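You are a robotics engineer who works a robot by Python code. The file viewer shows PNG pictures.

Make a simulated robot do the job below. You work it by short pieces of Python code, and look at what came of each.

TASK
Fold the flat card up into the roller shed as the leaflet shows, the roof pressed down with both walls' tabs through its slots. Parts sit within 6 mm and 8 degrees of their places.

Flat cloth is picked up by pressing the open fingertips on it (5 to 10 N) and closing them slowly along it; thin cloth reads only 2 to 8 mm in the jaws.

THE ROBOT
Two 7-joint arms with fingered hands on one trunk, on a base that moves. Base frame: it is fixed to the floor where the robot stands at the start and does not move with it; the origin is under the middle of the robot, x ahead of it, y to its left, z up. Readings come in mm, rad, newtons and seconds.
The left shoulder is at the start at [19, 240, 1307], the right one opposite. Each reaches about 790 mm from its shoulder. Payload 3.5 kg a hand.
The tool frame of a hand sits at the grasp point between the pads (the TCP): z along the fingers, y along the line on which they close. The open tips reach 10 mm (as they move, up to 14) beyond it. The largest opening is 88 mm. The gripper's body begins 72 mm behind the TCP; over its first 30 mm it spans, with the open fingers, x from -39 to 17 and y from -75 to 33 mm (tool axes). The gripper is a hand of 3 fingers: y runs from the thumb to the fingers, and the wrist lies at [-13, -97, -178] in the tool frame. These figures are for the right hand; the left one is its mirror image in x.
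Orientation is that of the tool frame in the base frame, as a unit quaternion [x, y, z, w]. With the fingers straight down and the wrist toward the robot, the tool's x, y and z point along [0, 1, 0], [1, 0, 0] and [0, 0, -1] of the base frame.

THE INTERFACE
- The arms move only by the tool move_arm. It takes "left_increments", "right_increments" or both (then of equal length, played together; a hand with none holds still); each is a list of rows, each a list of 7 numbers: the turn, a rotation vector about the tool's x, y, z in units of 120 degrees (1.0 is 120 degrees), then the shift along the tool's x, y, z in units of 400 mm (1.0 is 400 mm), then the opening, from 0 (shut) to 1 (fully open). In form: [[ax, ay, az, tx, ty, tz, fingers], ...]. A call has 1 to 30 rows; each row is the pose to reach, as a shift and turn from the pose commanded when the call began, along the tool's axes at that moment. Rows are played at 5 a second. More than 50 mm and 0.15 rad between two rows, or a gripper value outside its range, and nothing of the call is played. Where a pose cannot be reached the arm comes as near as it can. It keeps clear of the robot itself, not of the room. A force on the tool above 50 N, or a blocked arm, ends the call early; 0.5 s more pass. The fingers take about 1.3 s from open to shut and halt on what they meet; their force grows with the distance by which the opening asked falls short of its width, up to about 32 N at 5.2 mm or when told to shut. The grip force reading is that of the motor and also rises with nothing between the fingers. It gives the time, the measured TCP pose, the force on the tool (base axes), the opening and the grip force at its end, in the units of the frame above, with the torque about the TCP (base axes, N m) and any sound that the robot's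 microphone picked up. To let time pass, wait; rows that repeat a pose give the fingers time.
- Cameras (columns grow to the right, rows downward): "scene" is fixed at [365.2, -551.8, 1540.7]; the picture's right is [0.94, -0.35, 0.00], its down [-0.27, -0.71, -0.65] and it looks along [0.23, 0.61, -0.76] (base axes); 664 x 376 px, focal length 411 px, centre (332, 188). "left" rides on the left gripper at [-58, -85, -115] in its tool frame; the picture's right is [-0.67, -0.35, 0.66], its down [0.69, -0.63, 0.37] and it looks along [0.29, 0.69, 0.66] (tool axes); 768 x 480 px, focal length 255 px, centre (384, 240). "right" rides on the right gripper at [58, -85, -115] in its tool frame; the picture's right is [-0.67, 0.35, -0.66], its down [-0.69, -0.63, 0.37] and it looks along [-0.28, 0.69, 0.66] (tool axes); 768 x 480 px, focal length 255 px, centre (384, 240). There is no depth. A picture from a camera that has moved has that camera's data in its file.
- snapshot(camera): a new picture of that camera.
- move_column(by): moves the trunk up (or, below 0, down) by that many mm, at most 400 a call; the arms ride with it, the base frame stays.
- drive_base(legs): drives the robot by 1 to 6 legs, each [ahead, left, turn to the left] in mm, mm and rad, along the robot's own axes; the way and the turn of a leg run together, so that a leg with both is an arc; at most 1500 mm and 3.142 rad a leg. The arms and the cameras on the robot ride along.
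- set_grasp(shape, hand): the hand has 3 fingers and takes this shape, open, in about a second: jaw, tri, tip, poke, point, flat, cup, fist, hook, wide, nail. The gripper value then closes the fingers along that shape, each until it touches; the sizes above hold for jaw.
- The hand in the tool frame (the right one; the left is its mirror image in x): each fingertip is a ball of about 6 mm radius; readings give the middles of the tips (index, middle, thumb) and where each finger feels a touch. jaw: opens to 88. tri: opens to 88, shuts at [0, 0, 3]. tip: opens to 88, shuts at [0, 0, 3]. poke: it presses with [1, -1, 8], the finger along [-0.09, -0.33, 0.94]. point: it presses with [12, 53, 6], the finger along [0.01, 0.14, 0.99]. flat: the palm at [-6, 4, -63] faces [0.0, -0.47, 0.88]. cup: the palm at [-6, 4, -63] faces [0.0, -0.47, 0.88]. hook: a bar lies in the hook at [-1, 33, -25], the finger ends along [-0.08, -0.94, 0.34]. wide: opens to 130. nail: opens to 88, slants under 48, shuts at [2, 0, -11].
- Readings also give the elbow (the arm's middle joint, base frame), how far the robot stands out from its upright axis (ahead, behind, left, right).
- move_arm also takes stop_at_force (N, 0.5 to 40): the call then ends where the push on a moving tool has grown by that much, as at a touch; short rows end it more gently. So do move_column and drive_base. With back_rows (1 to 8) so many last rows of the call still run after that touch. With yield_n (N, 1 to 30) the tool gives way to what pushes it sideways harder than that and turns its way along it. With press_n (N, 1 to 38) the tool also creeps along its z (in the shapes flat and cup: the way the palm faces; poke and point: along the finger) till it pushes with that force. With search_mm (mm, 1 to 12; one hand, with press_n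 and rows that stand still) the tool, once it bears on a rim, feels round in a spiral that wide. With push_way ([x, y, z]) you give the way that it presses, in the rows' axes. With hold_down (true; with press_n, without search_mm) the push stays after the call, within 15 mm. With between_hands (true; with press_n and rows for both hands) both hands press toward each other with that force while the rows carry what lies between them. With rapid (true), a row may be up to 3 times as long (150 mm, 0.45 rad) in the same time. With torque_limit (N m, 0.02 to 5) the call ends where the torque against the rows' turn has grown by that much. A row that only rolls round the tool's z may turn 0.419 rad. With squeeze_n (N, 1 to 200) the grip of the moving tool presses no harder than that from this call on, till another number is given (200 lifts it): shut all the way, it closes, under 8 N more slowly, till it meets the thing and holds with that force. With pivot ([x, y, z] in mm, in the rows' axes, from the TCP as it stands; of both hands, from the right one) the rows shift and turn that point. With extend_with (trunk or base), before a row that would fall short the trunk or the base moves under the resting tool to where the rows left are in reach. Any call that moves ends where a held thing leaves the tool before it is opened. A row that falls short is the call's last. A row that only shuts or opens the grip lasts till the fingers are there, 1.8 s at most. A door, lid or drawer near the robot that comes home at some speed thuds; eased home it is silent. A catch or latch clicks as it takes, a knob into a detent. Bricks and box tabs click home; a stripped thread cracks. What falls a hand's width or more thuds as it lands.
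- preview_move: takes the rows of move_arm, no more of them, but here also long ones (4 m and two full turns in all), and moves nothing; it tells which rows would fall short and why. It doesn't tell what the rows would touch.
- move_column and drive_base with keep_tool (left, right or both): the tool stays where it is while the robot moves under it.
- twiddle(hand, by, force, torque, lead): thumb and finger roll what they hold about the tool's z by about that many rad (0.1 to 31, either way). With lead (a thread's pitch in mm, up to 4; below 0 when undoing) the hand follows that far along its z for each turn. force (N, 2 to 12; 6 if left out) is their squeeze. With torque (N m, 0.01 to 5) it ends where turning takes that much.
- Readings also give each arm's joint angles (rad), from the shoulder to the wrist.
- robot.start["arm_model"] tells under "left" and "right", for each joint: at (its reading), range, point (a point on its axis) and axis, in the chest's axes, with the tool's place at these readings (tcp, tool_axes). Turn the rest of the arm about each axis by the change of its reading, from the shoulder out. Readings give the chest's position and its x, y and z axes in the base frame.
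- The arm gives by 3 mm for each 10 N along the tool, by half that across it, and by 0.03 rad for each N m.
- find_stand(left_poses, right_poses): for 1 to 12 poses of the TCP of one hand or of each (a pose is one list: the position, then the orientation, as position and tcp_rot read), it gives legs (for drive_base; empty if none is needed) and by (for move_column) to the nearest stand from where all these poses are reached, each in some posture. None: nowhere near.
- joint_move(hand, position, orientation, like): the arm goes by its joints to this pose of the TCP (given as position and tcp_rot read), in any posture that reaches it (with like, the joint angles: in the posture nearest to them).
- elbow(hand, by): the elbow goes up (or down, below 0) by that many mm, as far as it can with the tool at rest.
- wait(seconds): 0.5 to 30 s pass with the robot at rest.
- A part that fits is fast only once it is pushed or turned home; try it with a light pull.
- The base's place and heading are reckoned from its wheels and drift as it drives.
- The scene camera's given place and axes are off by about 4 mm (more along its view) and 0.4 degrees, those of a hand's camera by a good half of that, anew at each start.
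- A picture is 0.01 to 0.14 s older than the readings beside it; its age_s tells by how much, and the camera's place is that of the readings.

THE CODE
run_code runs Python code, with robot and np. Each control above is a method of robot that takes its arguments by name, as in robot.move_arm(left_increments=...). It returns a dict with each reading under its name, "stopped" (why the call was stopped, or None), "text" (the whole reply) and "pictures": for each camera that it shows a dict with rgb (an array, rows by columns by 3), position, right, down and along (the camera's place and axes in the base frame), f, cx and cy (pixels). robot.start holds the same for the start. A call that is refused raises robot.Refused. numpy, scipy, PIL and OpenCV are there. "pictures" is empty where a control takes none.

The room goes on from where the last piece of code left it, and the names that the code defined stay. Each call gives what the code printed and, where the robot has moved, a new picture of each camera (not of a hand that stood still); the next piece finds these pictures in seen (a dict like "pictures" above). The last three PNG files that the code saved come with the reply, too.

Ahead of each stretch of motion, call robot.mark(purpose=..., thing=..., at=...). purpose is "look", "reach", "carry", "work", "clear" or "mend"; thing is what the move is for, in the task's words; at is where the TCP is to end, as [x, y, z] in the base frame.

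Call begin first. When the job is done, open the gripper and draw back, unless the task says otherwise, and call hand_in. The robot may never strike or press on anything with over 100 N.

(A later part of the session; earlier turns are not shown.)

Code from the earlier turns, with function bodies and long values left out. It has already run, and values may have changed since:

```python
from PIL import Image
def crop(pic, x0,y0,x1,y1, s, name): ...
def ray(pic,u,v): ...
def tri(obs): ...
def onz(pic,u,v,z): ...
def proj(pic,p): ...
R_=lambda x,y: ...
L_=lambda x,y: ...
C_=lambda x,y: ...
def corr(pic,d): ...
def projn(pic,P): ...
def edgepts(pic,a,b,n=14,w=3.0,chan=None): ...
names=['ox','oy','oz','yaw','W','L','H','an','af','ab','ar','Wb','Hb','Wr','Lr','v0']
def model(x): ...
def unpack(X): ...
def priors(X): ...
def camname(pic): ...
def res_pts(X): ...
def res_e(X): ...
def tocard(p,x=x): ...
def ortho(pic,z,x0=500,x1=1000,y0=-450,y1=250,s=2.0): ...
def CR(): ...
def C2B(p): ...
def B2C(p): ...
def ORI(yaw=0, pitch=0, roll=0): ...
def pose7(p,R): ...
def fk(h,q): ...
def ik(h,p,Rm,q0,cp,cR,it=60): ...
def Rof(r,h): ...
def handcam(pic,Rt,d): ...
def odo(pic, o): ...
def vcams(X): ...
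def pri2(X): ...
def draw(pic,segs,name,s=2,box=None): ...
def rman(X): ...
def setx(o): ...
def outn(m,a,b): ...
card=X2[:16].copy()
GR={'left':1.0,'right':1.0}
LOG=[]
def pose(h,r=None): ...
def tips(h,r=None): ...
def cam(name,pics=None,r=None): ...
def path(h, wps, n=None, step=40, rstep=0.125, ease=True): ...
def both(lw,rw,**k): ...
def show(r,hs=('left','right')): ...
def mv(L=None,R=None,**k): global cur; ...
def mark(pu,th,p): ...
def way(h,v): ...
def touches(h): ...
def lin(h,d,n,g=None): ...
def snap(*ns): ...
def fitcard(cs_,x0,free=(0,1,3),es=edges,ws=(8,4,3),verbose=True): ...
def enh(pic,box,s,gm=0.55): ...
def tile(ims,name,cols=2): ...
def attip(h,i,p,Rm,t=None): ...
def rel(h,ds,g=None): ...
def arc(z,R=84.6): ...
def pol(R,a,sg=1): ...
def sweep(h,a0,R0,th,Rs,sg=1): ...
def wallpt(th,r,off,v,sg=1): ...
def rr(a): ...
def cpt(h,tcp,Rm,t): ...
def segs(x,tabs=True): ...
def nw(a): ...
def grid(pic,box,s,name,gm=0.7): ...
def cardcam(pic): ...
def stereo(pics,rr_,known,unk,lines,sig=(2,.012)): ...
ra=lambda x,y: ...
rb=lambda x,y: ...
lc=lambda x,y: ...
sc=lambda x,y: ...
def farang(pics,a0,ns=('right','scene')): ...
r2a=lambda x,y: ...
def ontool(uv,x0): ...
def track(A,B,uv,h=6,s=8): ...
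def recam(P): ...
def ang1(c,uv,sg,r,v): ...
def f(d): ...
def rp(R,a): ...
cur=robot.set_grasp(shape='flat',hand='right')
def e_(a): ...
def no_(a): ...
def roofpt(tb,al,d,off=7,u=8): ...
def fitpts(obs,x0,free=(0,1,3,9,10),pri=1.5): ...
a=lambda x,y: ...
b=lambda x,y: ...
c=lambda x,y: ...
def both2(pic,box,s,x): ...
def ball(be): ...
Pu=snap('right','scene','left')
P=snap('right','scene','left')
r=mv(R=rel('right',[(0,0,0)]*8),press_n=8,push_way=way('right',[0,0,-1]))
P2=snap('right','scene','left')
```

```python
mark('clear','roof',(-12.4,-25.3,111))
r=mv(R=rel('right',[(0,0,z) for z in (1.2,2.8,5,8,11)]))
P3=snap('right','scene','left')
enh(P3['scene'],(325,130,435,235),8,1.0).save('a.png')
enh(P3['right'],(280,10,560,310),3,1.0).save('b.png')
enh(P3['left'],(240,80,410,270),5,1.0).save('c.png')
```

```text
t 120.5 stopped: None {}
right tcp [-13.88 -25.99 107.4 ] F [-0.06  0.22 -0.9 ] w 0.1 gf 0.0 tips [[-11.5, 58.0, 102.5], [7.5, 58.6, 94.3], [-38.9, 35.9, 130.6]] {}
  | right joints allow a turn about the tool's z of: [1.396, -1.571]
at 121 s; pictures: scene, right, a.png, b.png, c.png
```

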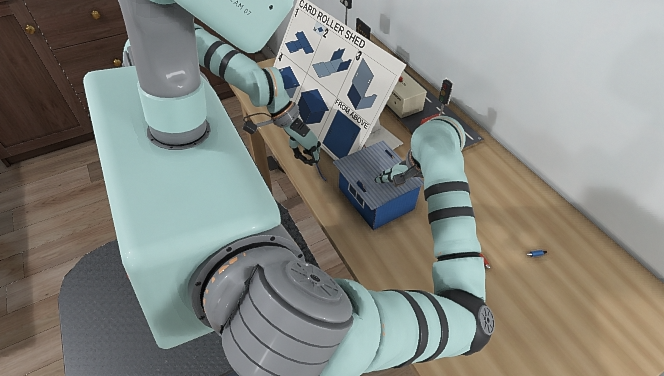

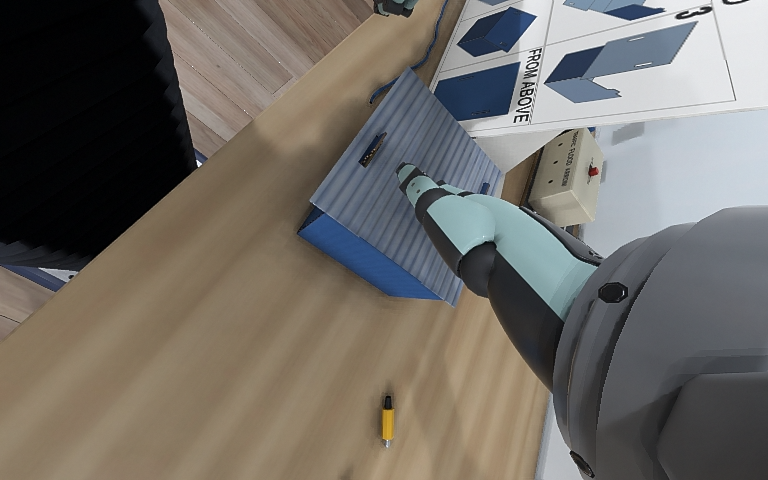

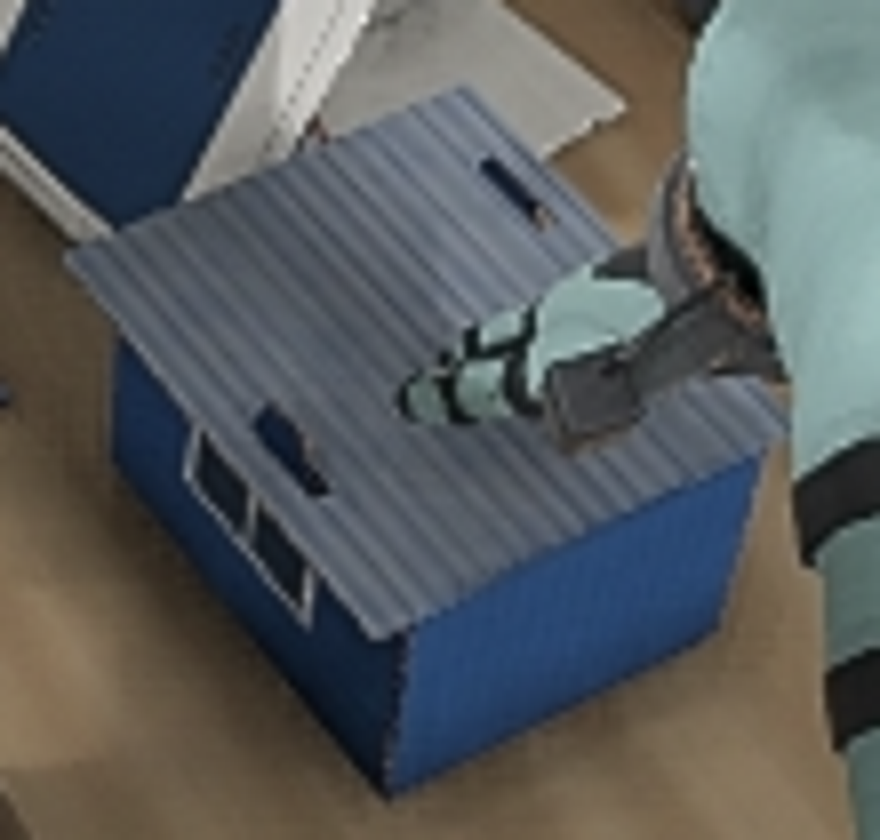

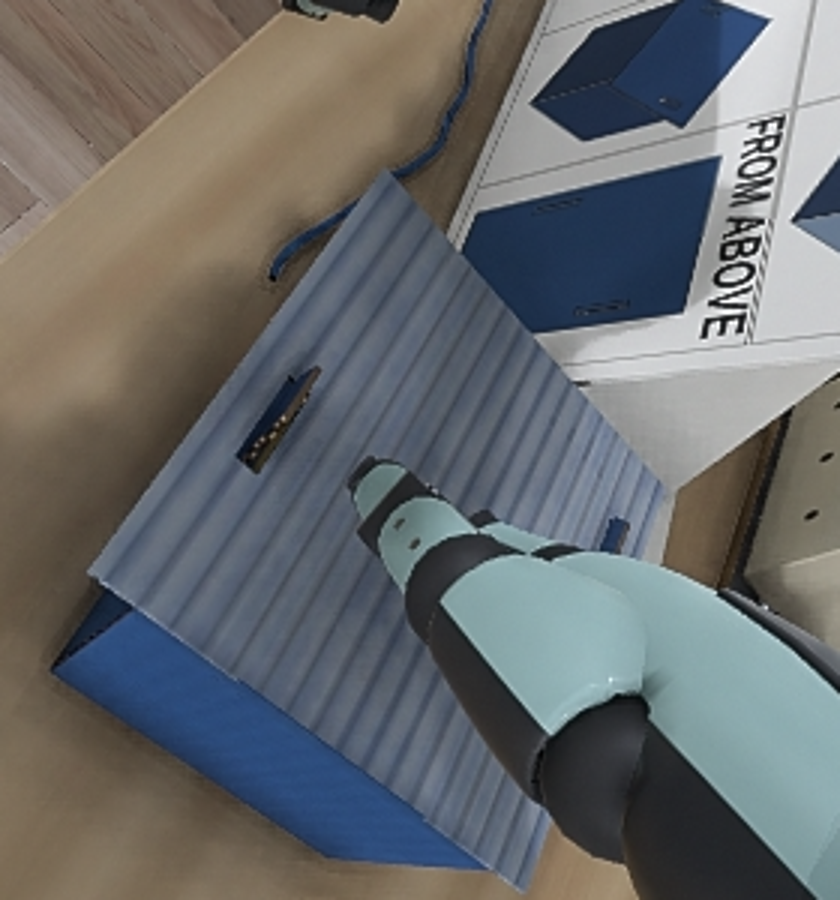

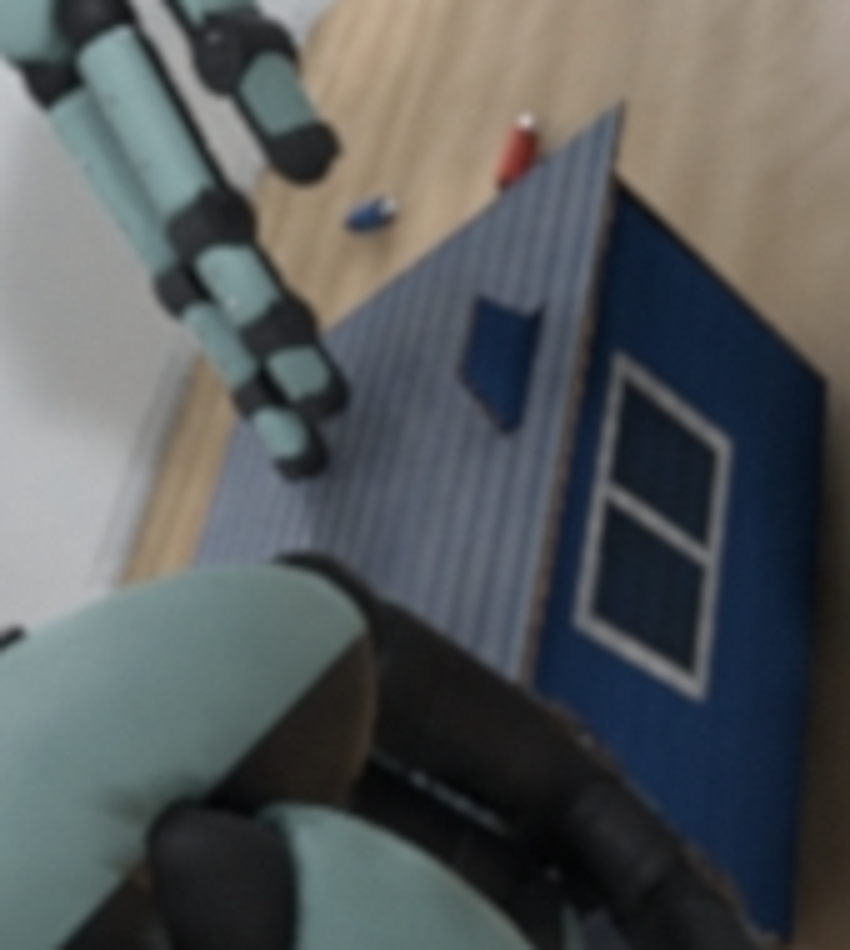

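```python
print(GR)
pr,Rr=pose('right'); pl,Rl=pose('left')
pr=B2C(pr); pl=B2C(pl); print(pr,pl)
lw=[(pl+[-10,4,25],Rl,0.25),(pl+[-25,10,85],Rl,1.0)]
rw=[(pr+[0,-4,25],Rr,GR['right']),(pr+[-15,-75,85],Rr,1.0)]
Lr_=path('left',lw,n=8); Rr_=path('right',rw,n=8)
print(robot.preview_move(left_increments=Lr_,right_increments=Rr_)['text'])
```

```text
{'left': 0.0, 'right': 1.0}
[-13.88 -25.99 107.4 ] [-125.64  197.54   79.4 ]
left hand would fall short: row 2, 3, 4, 5, 6, 7, 8 (row 2: joint 4 at its end (1 is at the shoulder); short by 10.0 mm and 0.0 rad; the last pose is in reach with the trunk moved by 50.0 mm; with extend_with the robot looks for a place from which the rows are in reach)
left fingertips at the last pose, as now bent (base frame): [[512.0, 99.0, 937.0], [517.0, 110.0, 975.0], [511.0, 107.0, 938.0]]
right fingertips at the last pose, as now bent (base frame): [[678.0, -94.0, 950.0], [697.0, -90.0, 940.0], [655.0, -120.0, 978.0]]
at 124 s; pictures: scene
```

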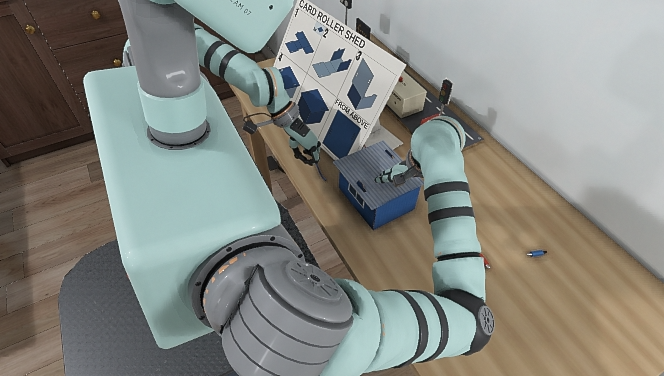

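```python
mark('clear','roller shed',(-13.9,-26,207))
cur=robot.move_column(by=100); LOG.append(cur); show(cur)
pr,Rr=pose('right'); pl,Rl=pose('left')
pr=B2C(pr); pl=B2C(pl)
lw=[(pl+[0,0,-0.0],Rl,1.0)]
rw=[(pr+[-15,-85,10],Rr,1.0)]
Rr_=path('right',rw,n=8)
Lr_=[[0.,0.,0.,0.,0.,0.,float(min(1,(i+1)/7))] for i in range(8)]
print(robot.preview_move(left_increments=Lr_,right_increments=Rr_)['text'])
P4=snap('right','scene','left')
enh(P4['scene'],(325,130,435,235),8,1.0).save('a.png')
Image.fromarray(P4['right']['rgb']).save('b.png')
Image.fromarray(P4['left']['rgb']).save('c.png')
```

```text
t 125.6 stopped: None {}
left tcp [-124.42  197.51  177.7 ] F [-0.22 -0.06  0.3 ] w 0.2 gf 32.2 tips [[-126.5, 193.5, 189.4], [-120.0, 203.3, 226.6], [-126.9, 200.5, 190.3]] {}
right tcp [-12.94 -25.35 207.  ] F [-0.31 -0.55  0.3 ] w 0.1 gf 0.1 tips [[-10.6, 58.6, 202.0], [8.4, 59.3, 193.9], [-38.1, 36.5, 230.1]] {}
every row is in reach
left fingertips at the last pose, as now bent (base frame): [[539.0, 94.0, 952.0], [544.0, 105.0, 990.0], [537.0, 101.0, 953.0]]
right fingertips at the last pose, as now bent (base frame): [[680.0, -104.0, 975.0], [699.0, -99.0, 966.0], [657.0, -130.0, 1003.0]]
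at 127 s; pictures: scene, right, left, a.png, b.png, c.png
```

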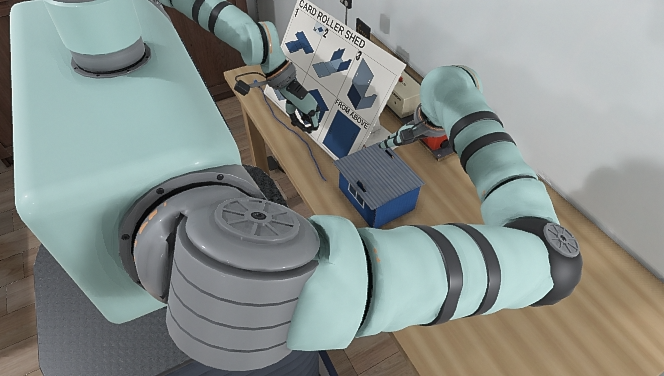

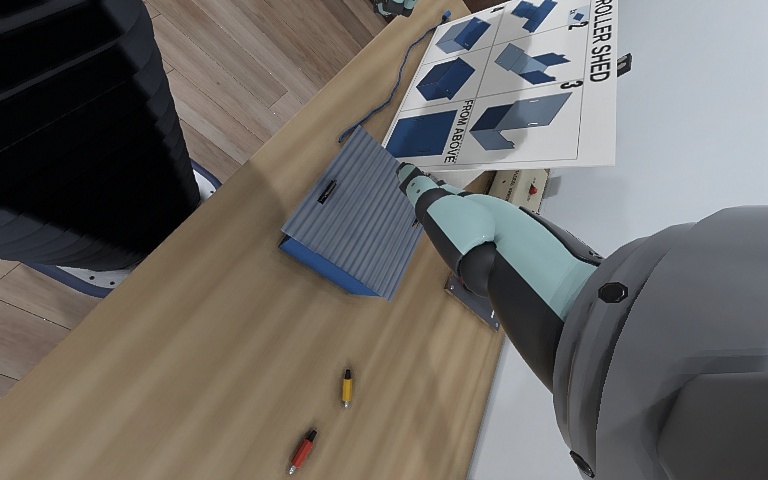

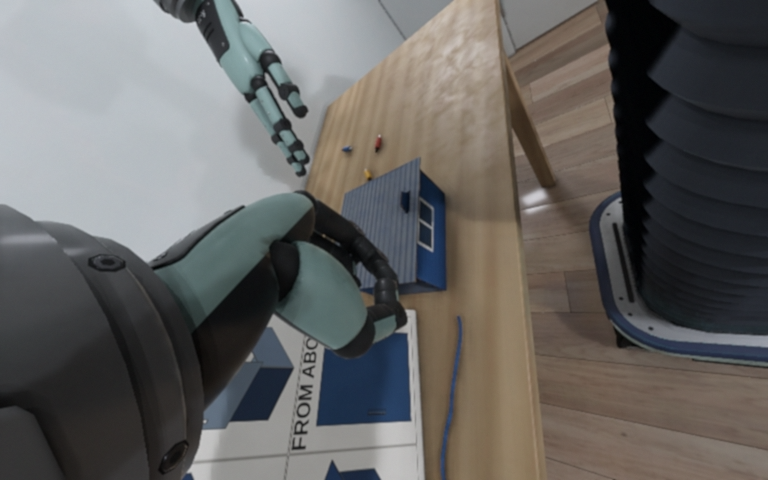

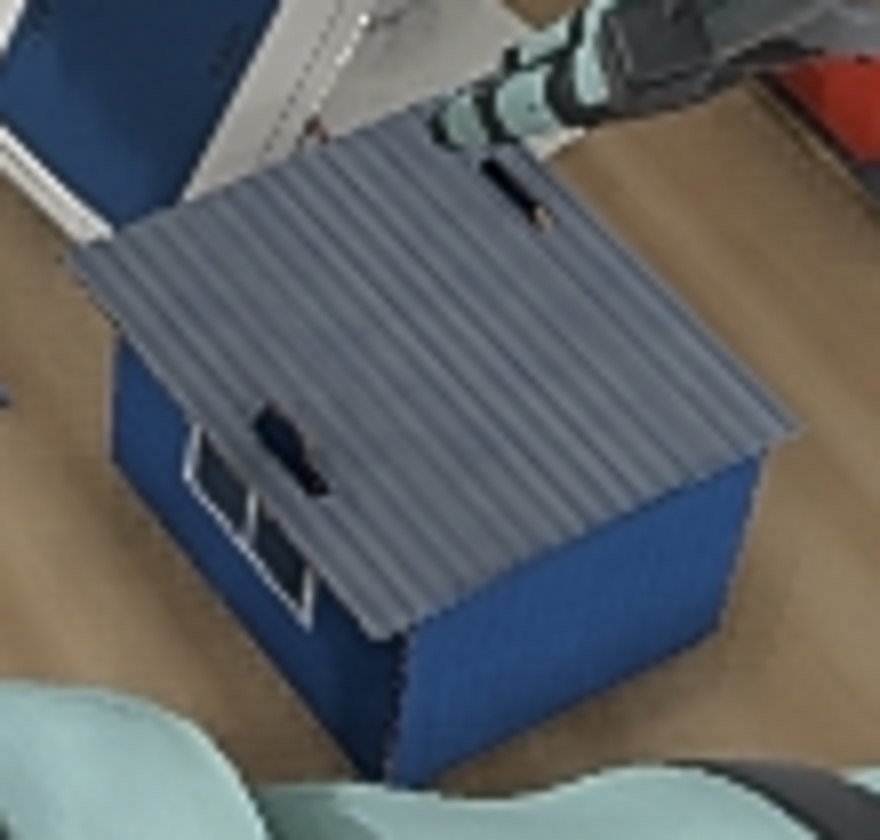

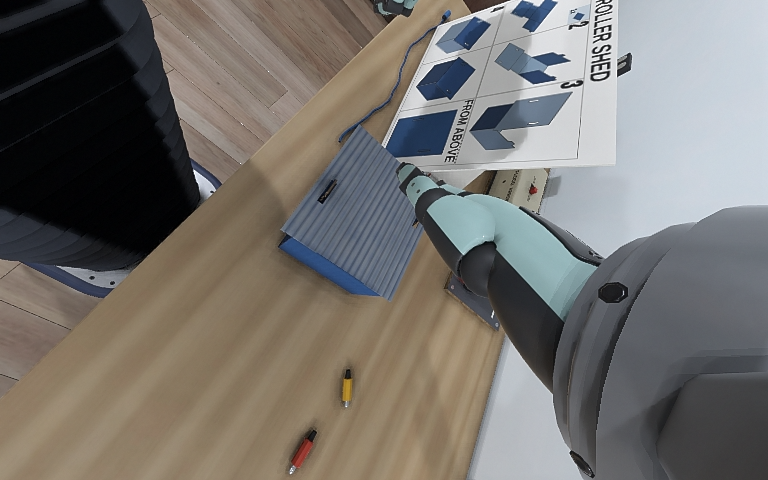

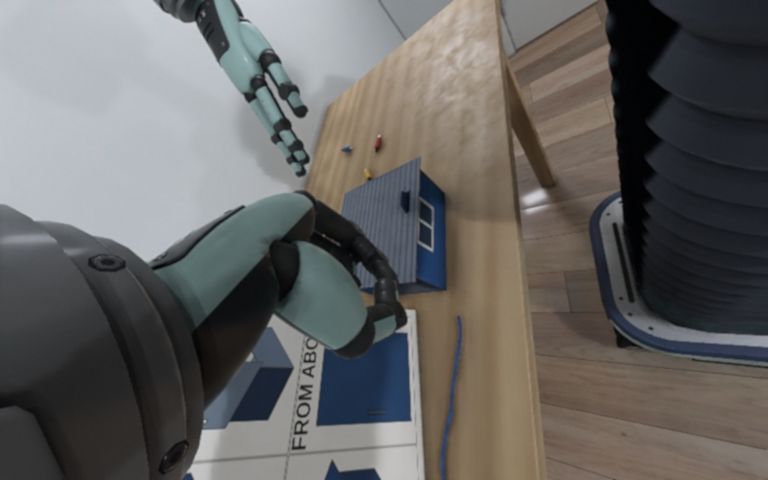

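```python
enh(P4['right'],(270,115,440,310),5,1.2).save('a.png')
enh(P4['left'],(335,150,460,300),6,1.2).save('b.png')
enh(P4['scene'],(325,130,435,235),8,1.3).save('c.png')
print(names)
```

```text
['ox', 'oy', 'oz', 'yaw', 'W', 'L', 'H', 'an', 'af', 'ab', 'ar', 'Wb', 'Hb', 'Wr', 'Lr', 'v0']
at 127 s; pictures: a.png, b.png, c.png
```

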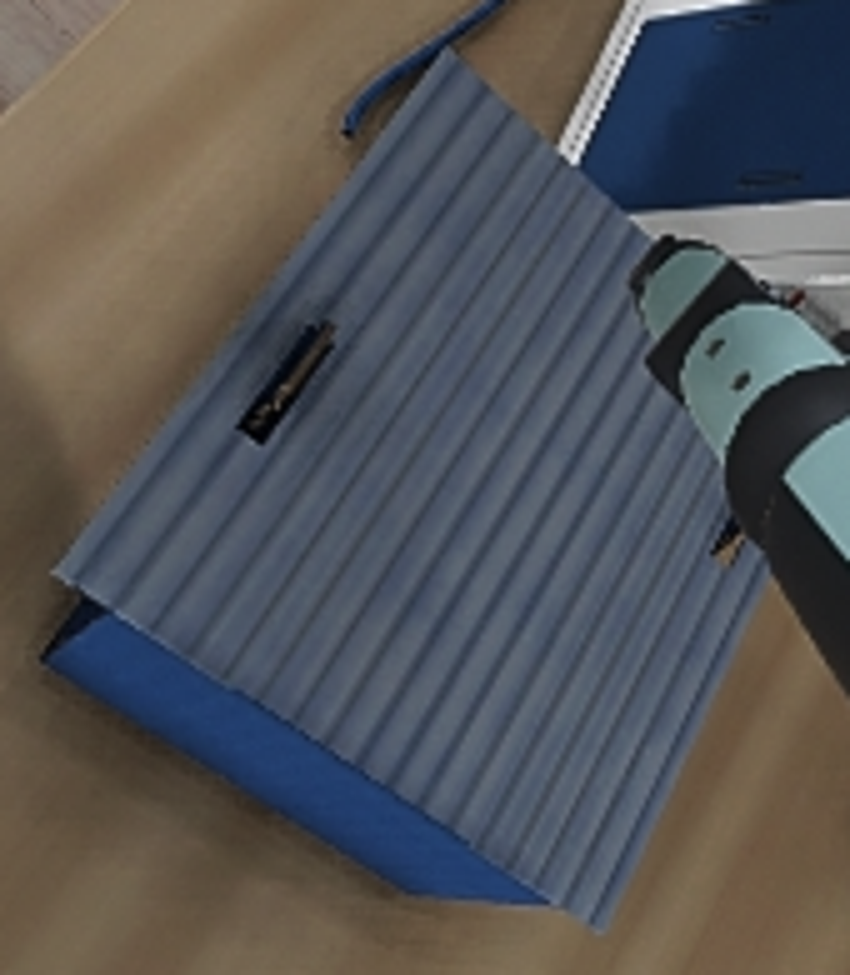

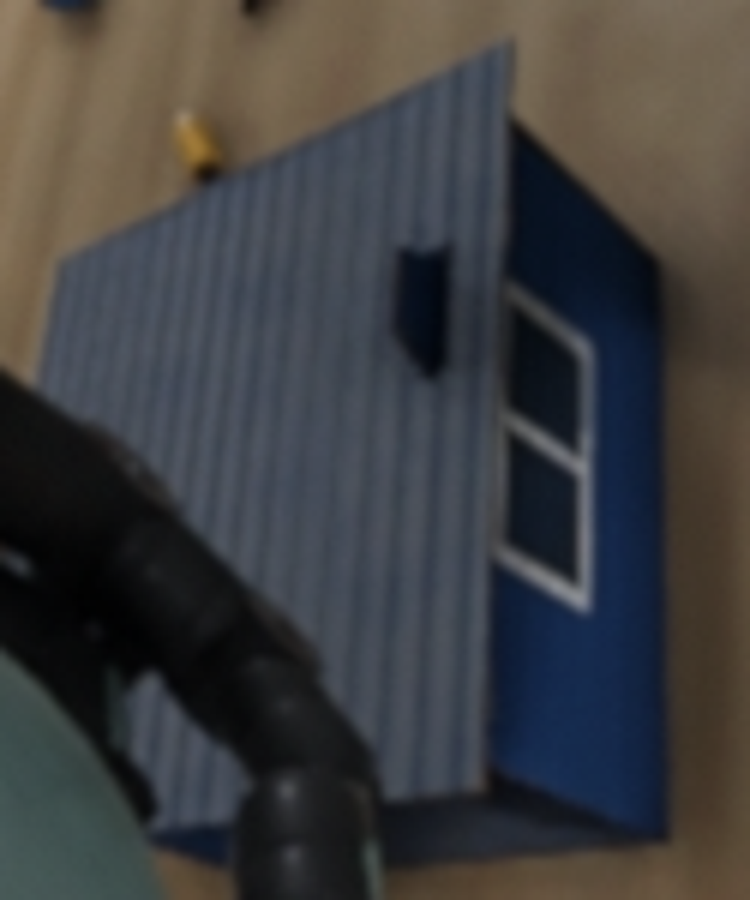

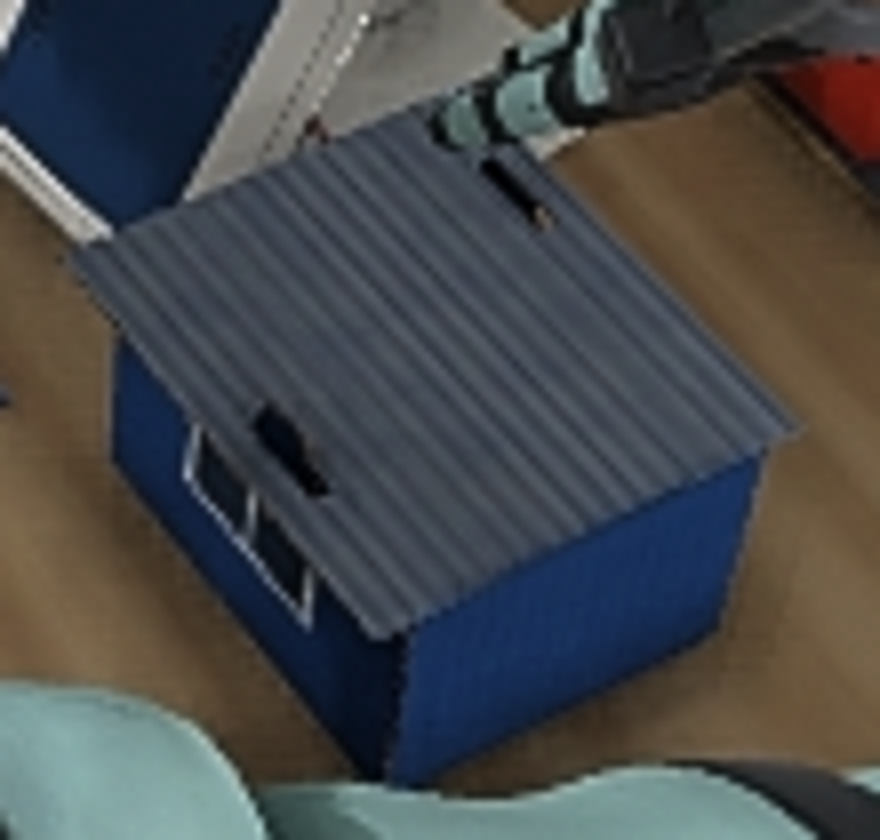

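```python
cR=cam('right',P4); cL=cam('left',P4); cS=cam('scene',P4)
fR=lambda x,y:np.array([270+x/5,115+y/5]); fL=lambda x,y:np.array([335+x/6,150+y/6]); fS=lambda x,y:np.array([325+x/8,130+y/8])
obs=[(cR,'roof_near_hinge',fR(52,575)),(cR,'roof_near_end',fR(449,45)),(cR,'roof_far_hinge',fR(603,935)),(cR,'back_near0',fR(42,660)),(cR,'back_far0',fR(412,893)),
 (cL,'roof_near_hinge',fL(512,36)),(cL,'roof_far_hinge',fL(58,263)),(cL,'roof_near_end',fL(484,790)),(cL,'back_near0',fL(663,265)),(cL,'floor_near_front',fL(668,838)),
 (cS,'roof_near_hinge',fS(378,641)),(cS,'roof_far_hinge',fS(803,428)),(cS,'roof_near_end',fS(66,257)),(cS,'back_far0',fS(719,628)),(cS,'floor_near_front',fS(112,462))]
x0=card.copy(); x0[9]=np.pi/2; x0[10]=np.pi/2
xf=fitpts(obs,x0)
mm=model(xf)
print({k:np.round(mm[k][2]-xf[2],1) for k in ('roof_near_hinge','roof_near_end')})
draw(cR,segs(xf),'a.png',5,(270,115,440,310)); draw(cL,segs(xf),'b.png',6,(335,150,460,300)); draw(cS,segs(xf),'c.png',8,(325,130,435,235))
```

```text
{'ox': 698.76, 'oy': -66.92, 'yaw': 11.22, 'ab': 88.92, 'ar': 91.08} 1.4
{'roof_near_hinge': np.float64(88.3), 'roof_near_end': np.float64(88.3)}
at 127 s; pictures: a.png, b.png, c.png
```

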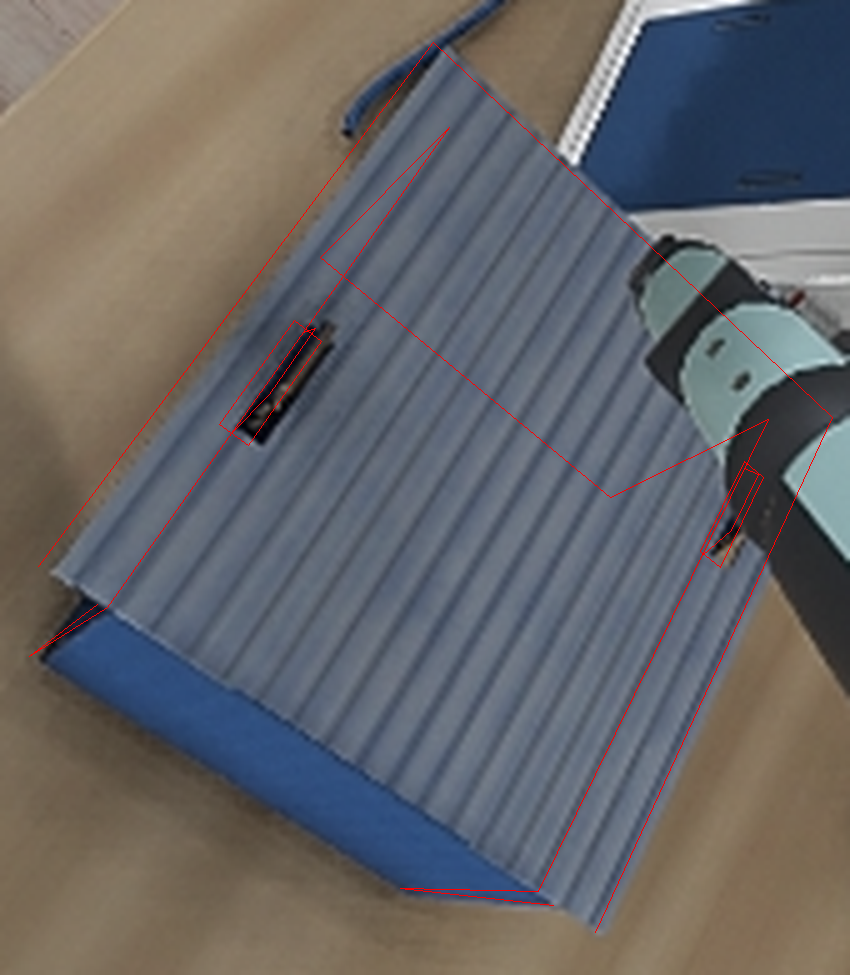

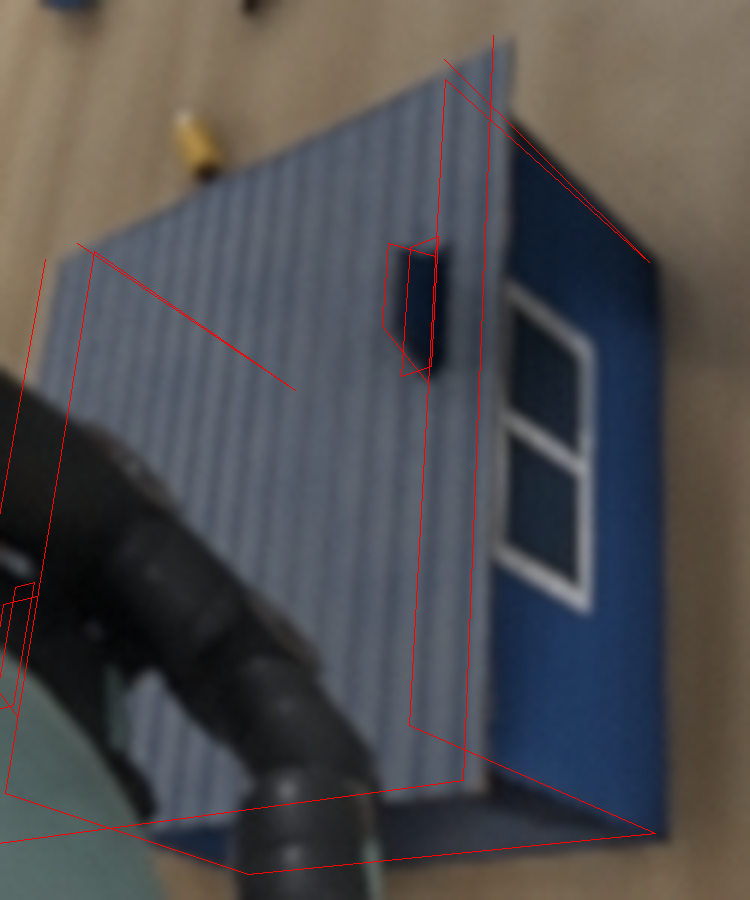

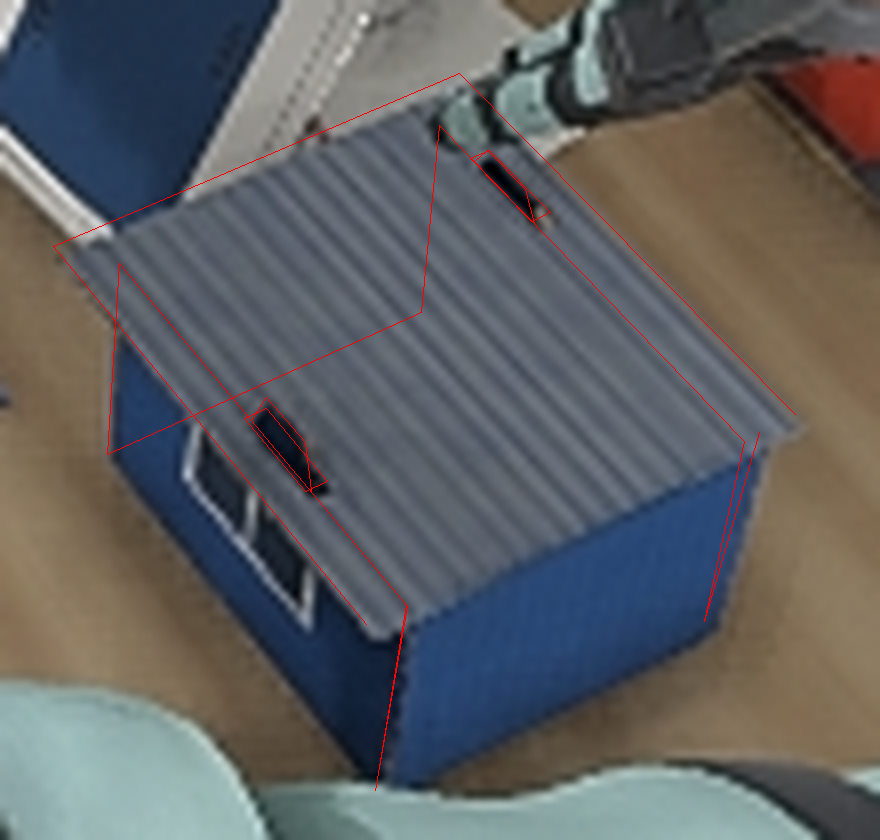

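```python
mark('clear','roller shed',pr+[-15,-85,10])
r=mv(L=Lr_,R=Rr_)
P5=snap('right','scene','left')
enh(P5['scene'],(325,130,435,235),8,1.0).save('a.png')
enh(P5['right'],(290,70,470,270),4.5,1.0).save('b.png')
enh(P5['left'],(325,150,460,300),6,1.0).save('c.png')
```

```text
t 129.0 stopped: None {}
left tcp [-126.46  197.49  178.8 ] F [-0.21 -0.57  0.  ] w 74.3 gf 0.1 tips [[-99.7, 158.8, 175.6], [-122.6, 202.9, 219.5], [-153.6, 234.4, 176.9]] {}
right tcp [ -26.71 -111.18  218.6 ] F [-0.08  0.12 -0.4 ] w 0.1 gf 0.0 tips [[-24.2, -27.2, 213.8], [-6.0, -26.7, 204.5], [-51.8, -49.3, 241.8]] {}
  | left joints allow a turn about the tool's z of: [4.538, -0.349]
  | right joints allow a turn about the tool's z of: [1.92, -1.571]
Traceback (most recent call last):
  File "code71", line 5, in <module>
    enh(P5['right'],(290,70,470,270),4.5,1.0).save('b.png')
    ~~~^^^^^^^^^^^^^^^^^^^^^^^^^^^^^^^^^^^^^^
  File "code22", line 4, in enh
    return Image.fromarray(a).crop(box).resize(((box[2]-box[0])*s,(box[3]-box[1])*s),Image.BICUBIC)
           ~~~~~~~~~~~~~~~~~~~~~~~~~~~~~~~~~~~^^^^^^^^^^^^^^^^^^^^^^^^^^^^^^^^^^^^^^^^^^^^^^^^^^^^^
TypeError: 'float' object cannot be interpreted as an integer
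at 129 s; pictures: scene, right, left, a.png
```

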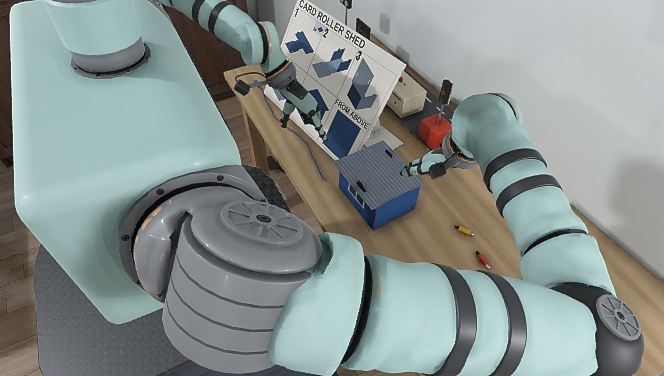

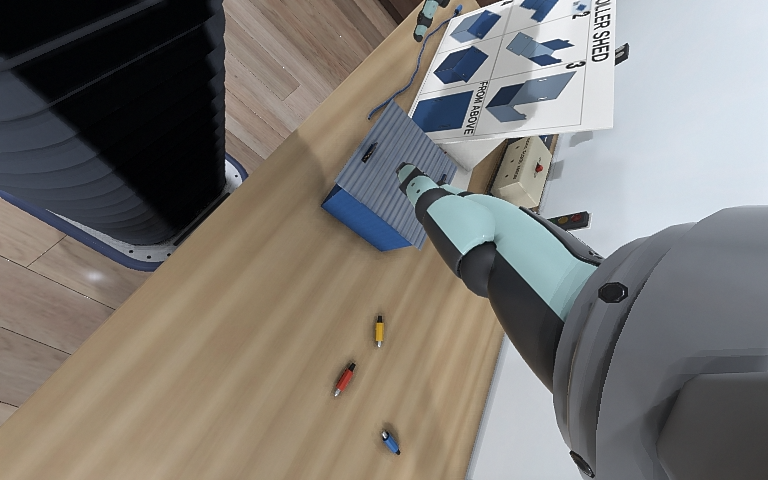

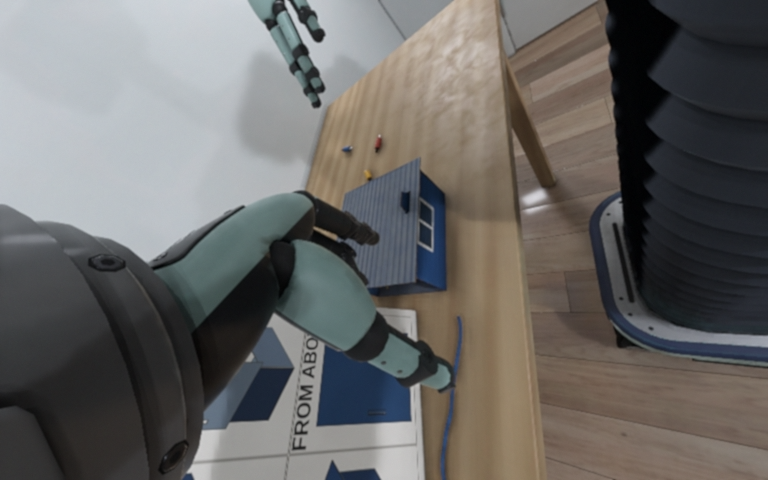

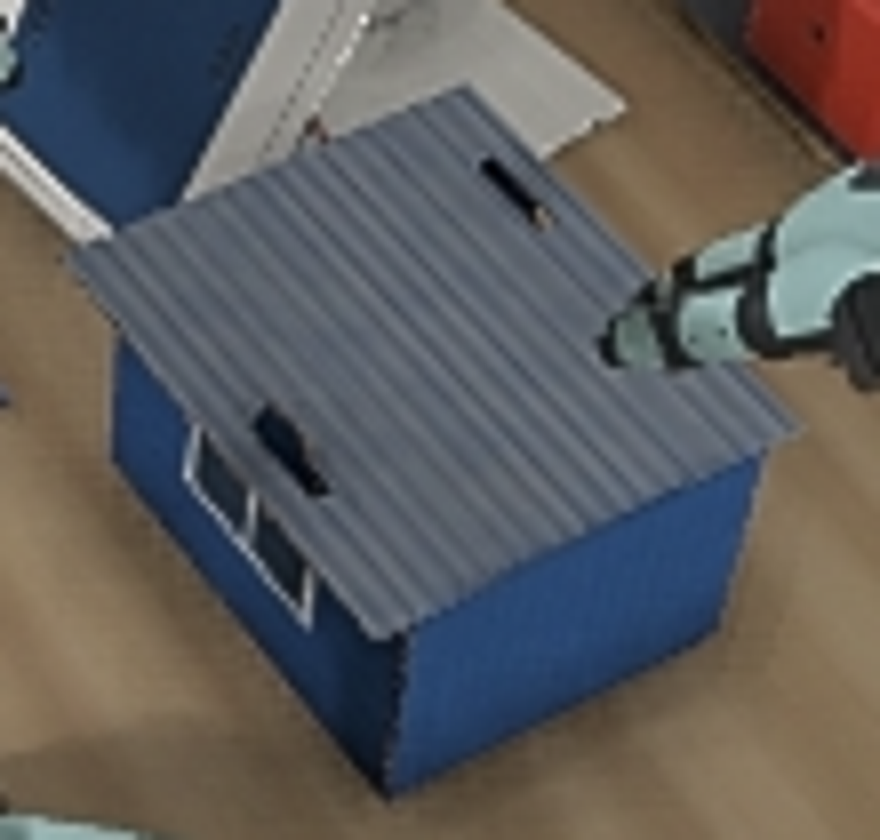

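```python
w=robot.wait(seconds=5)
P6=snap('right','scene','left')
a0=P3['scene']['rgb'][130:235,325:395].astype(float); a1=P6['scene']['rgb'][130:235,325:395].astype(float); a2=P5['scene']['rgb'][130:235,325:395].astype(float)
print('mean diff P5-P6',np.abs(a2-a1).mean().round(2))
enh(P6['scene'],(325,130,435,235),8,0.8).save('a.png')
enh(P6['right'],(420,160,470,200),16,0.7).save('b.png')
enh(P3['right'],(465,170,510,210),16,0.7).save('c.png')
```

```text
mean diff P5-P6 0.84
at 134 s; pictures: scene, a.png, b.png, c.png
```

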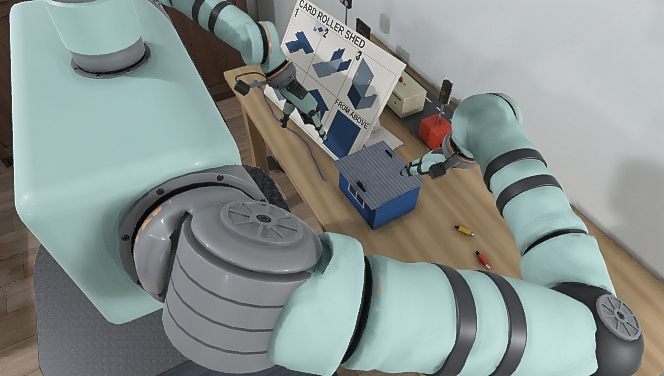

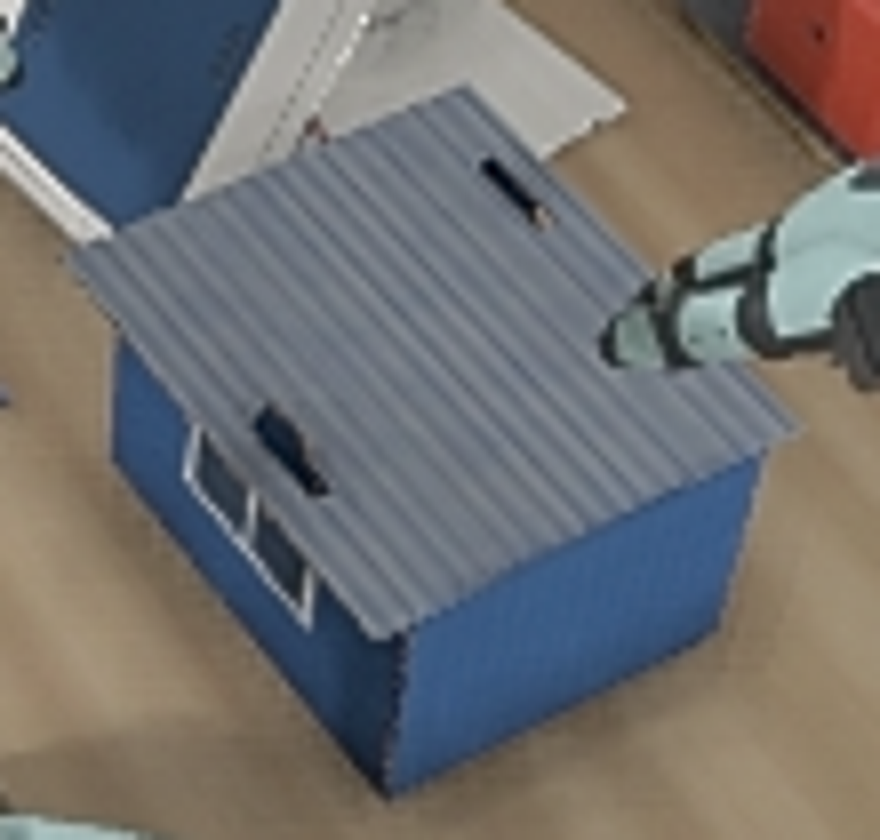

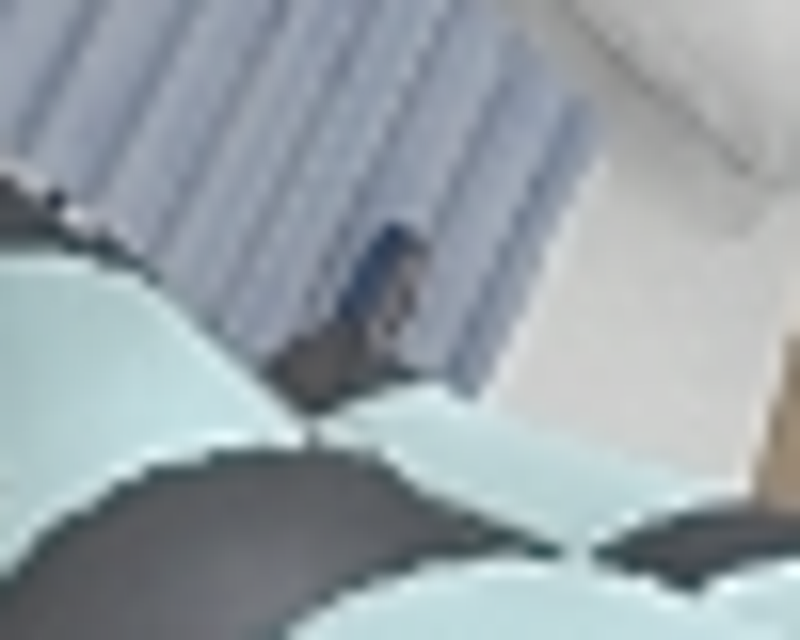

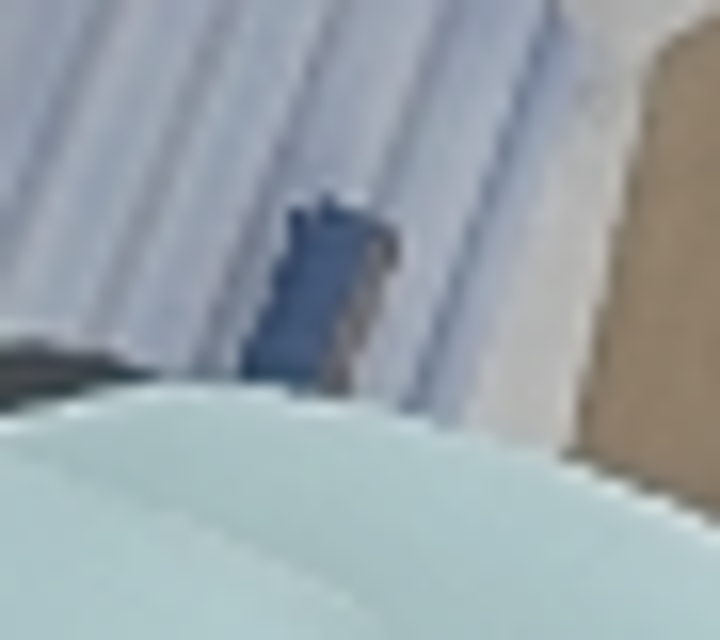

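Request:
hand_in()

```text
Handed in.
```

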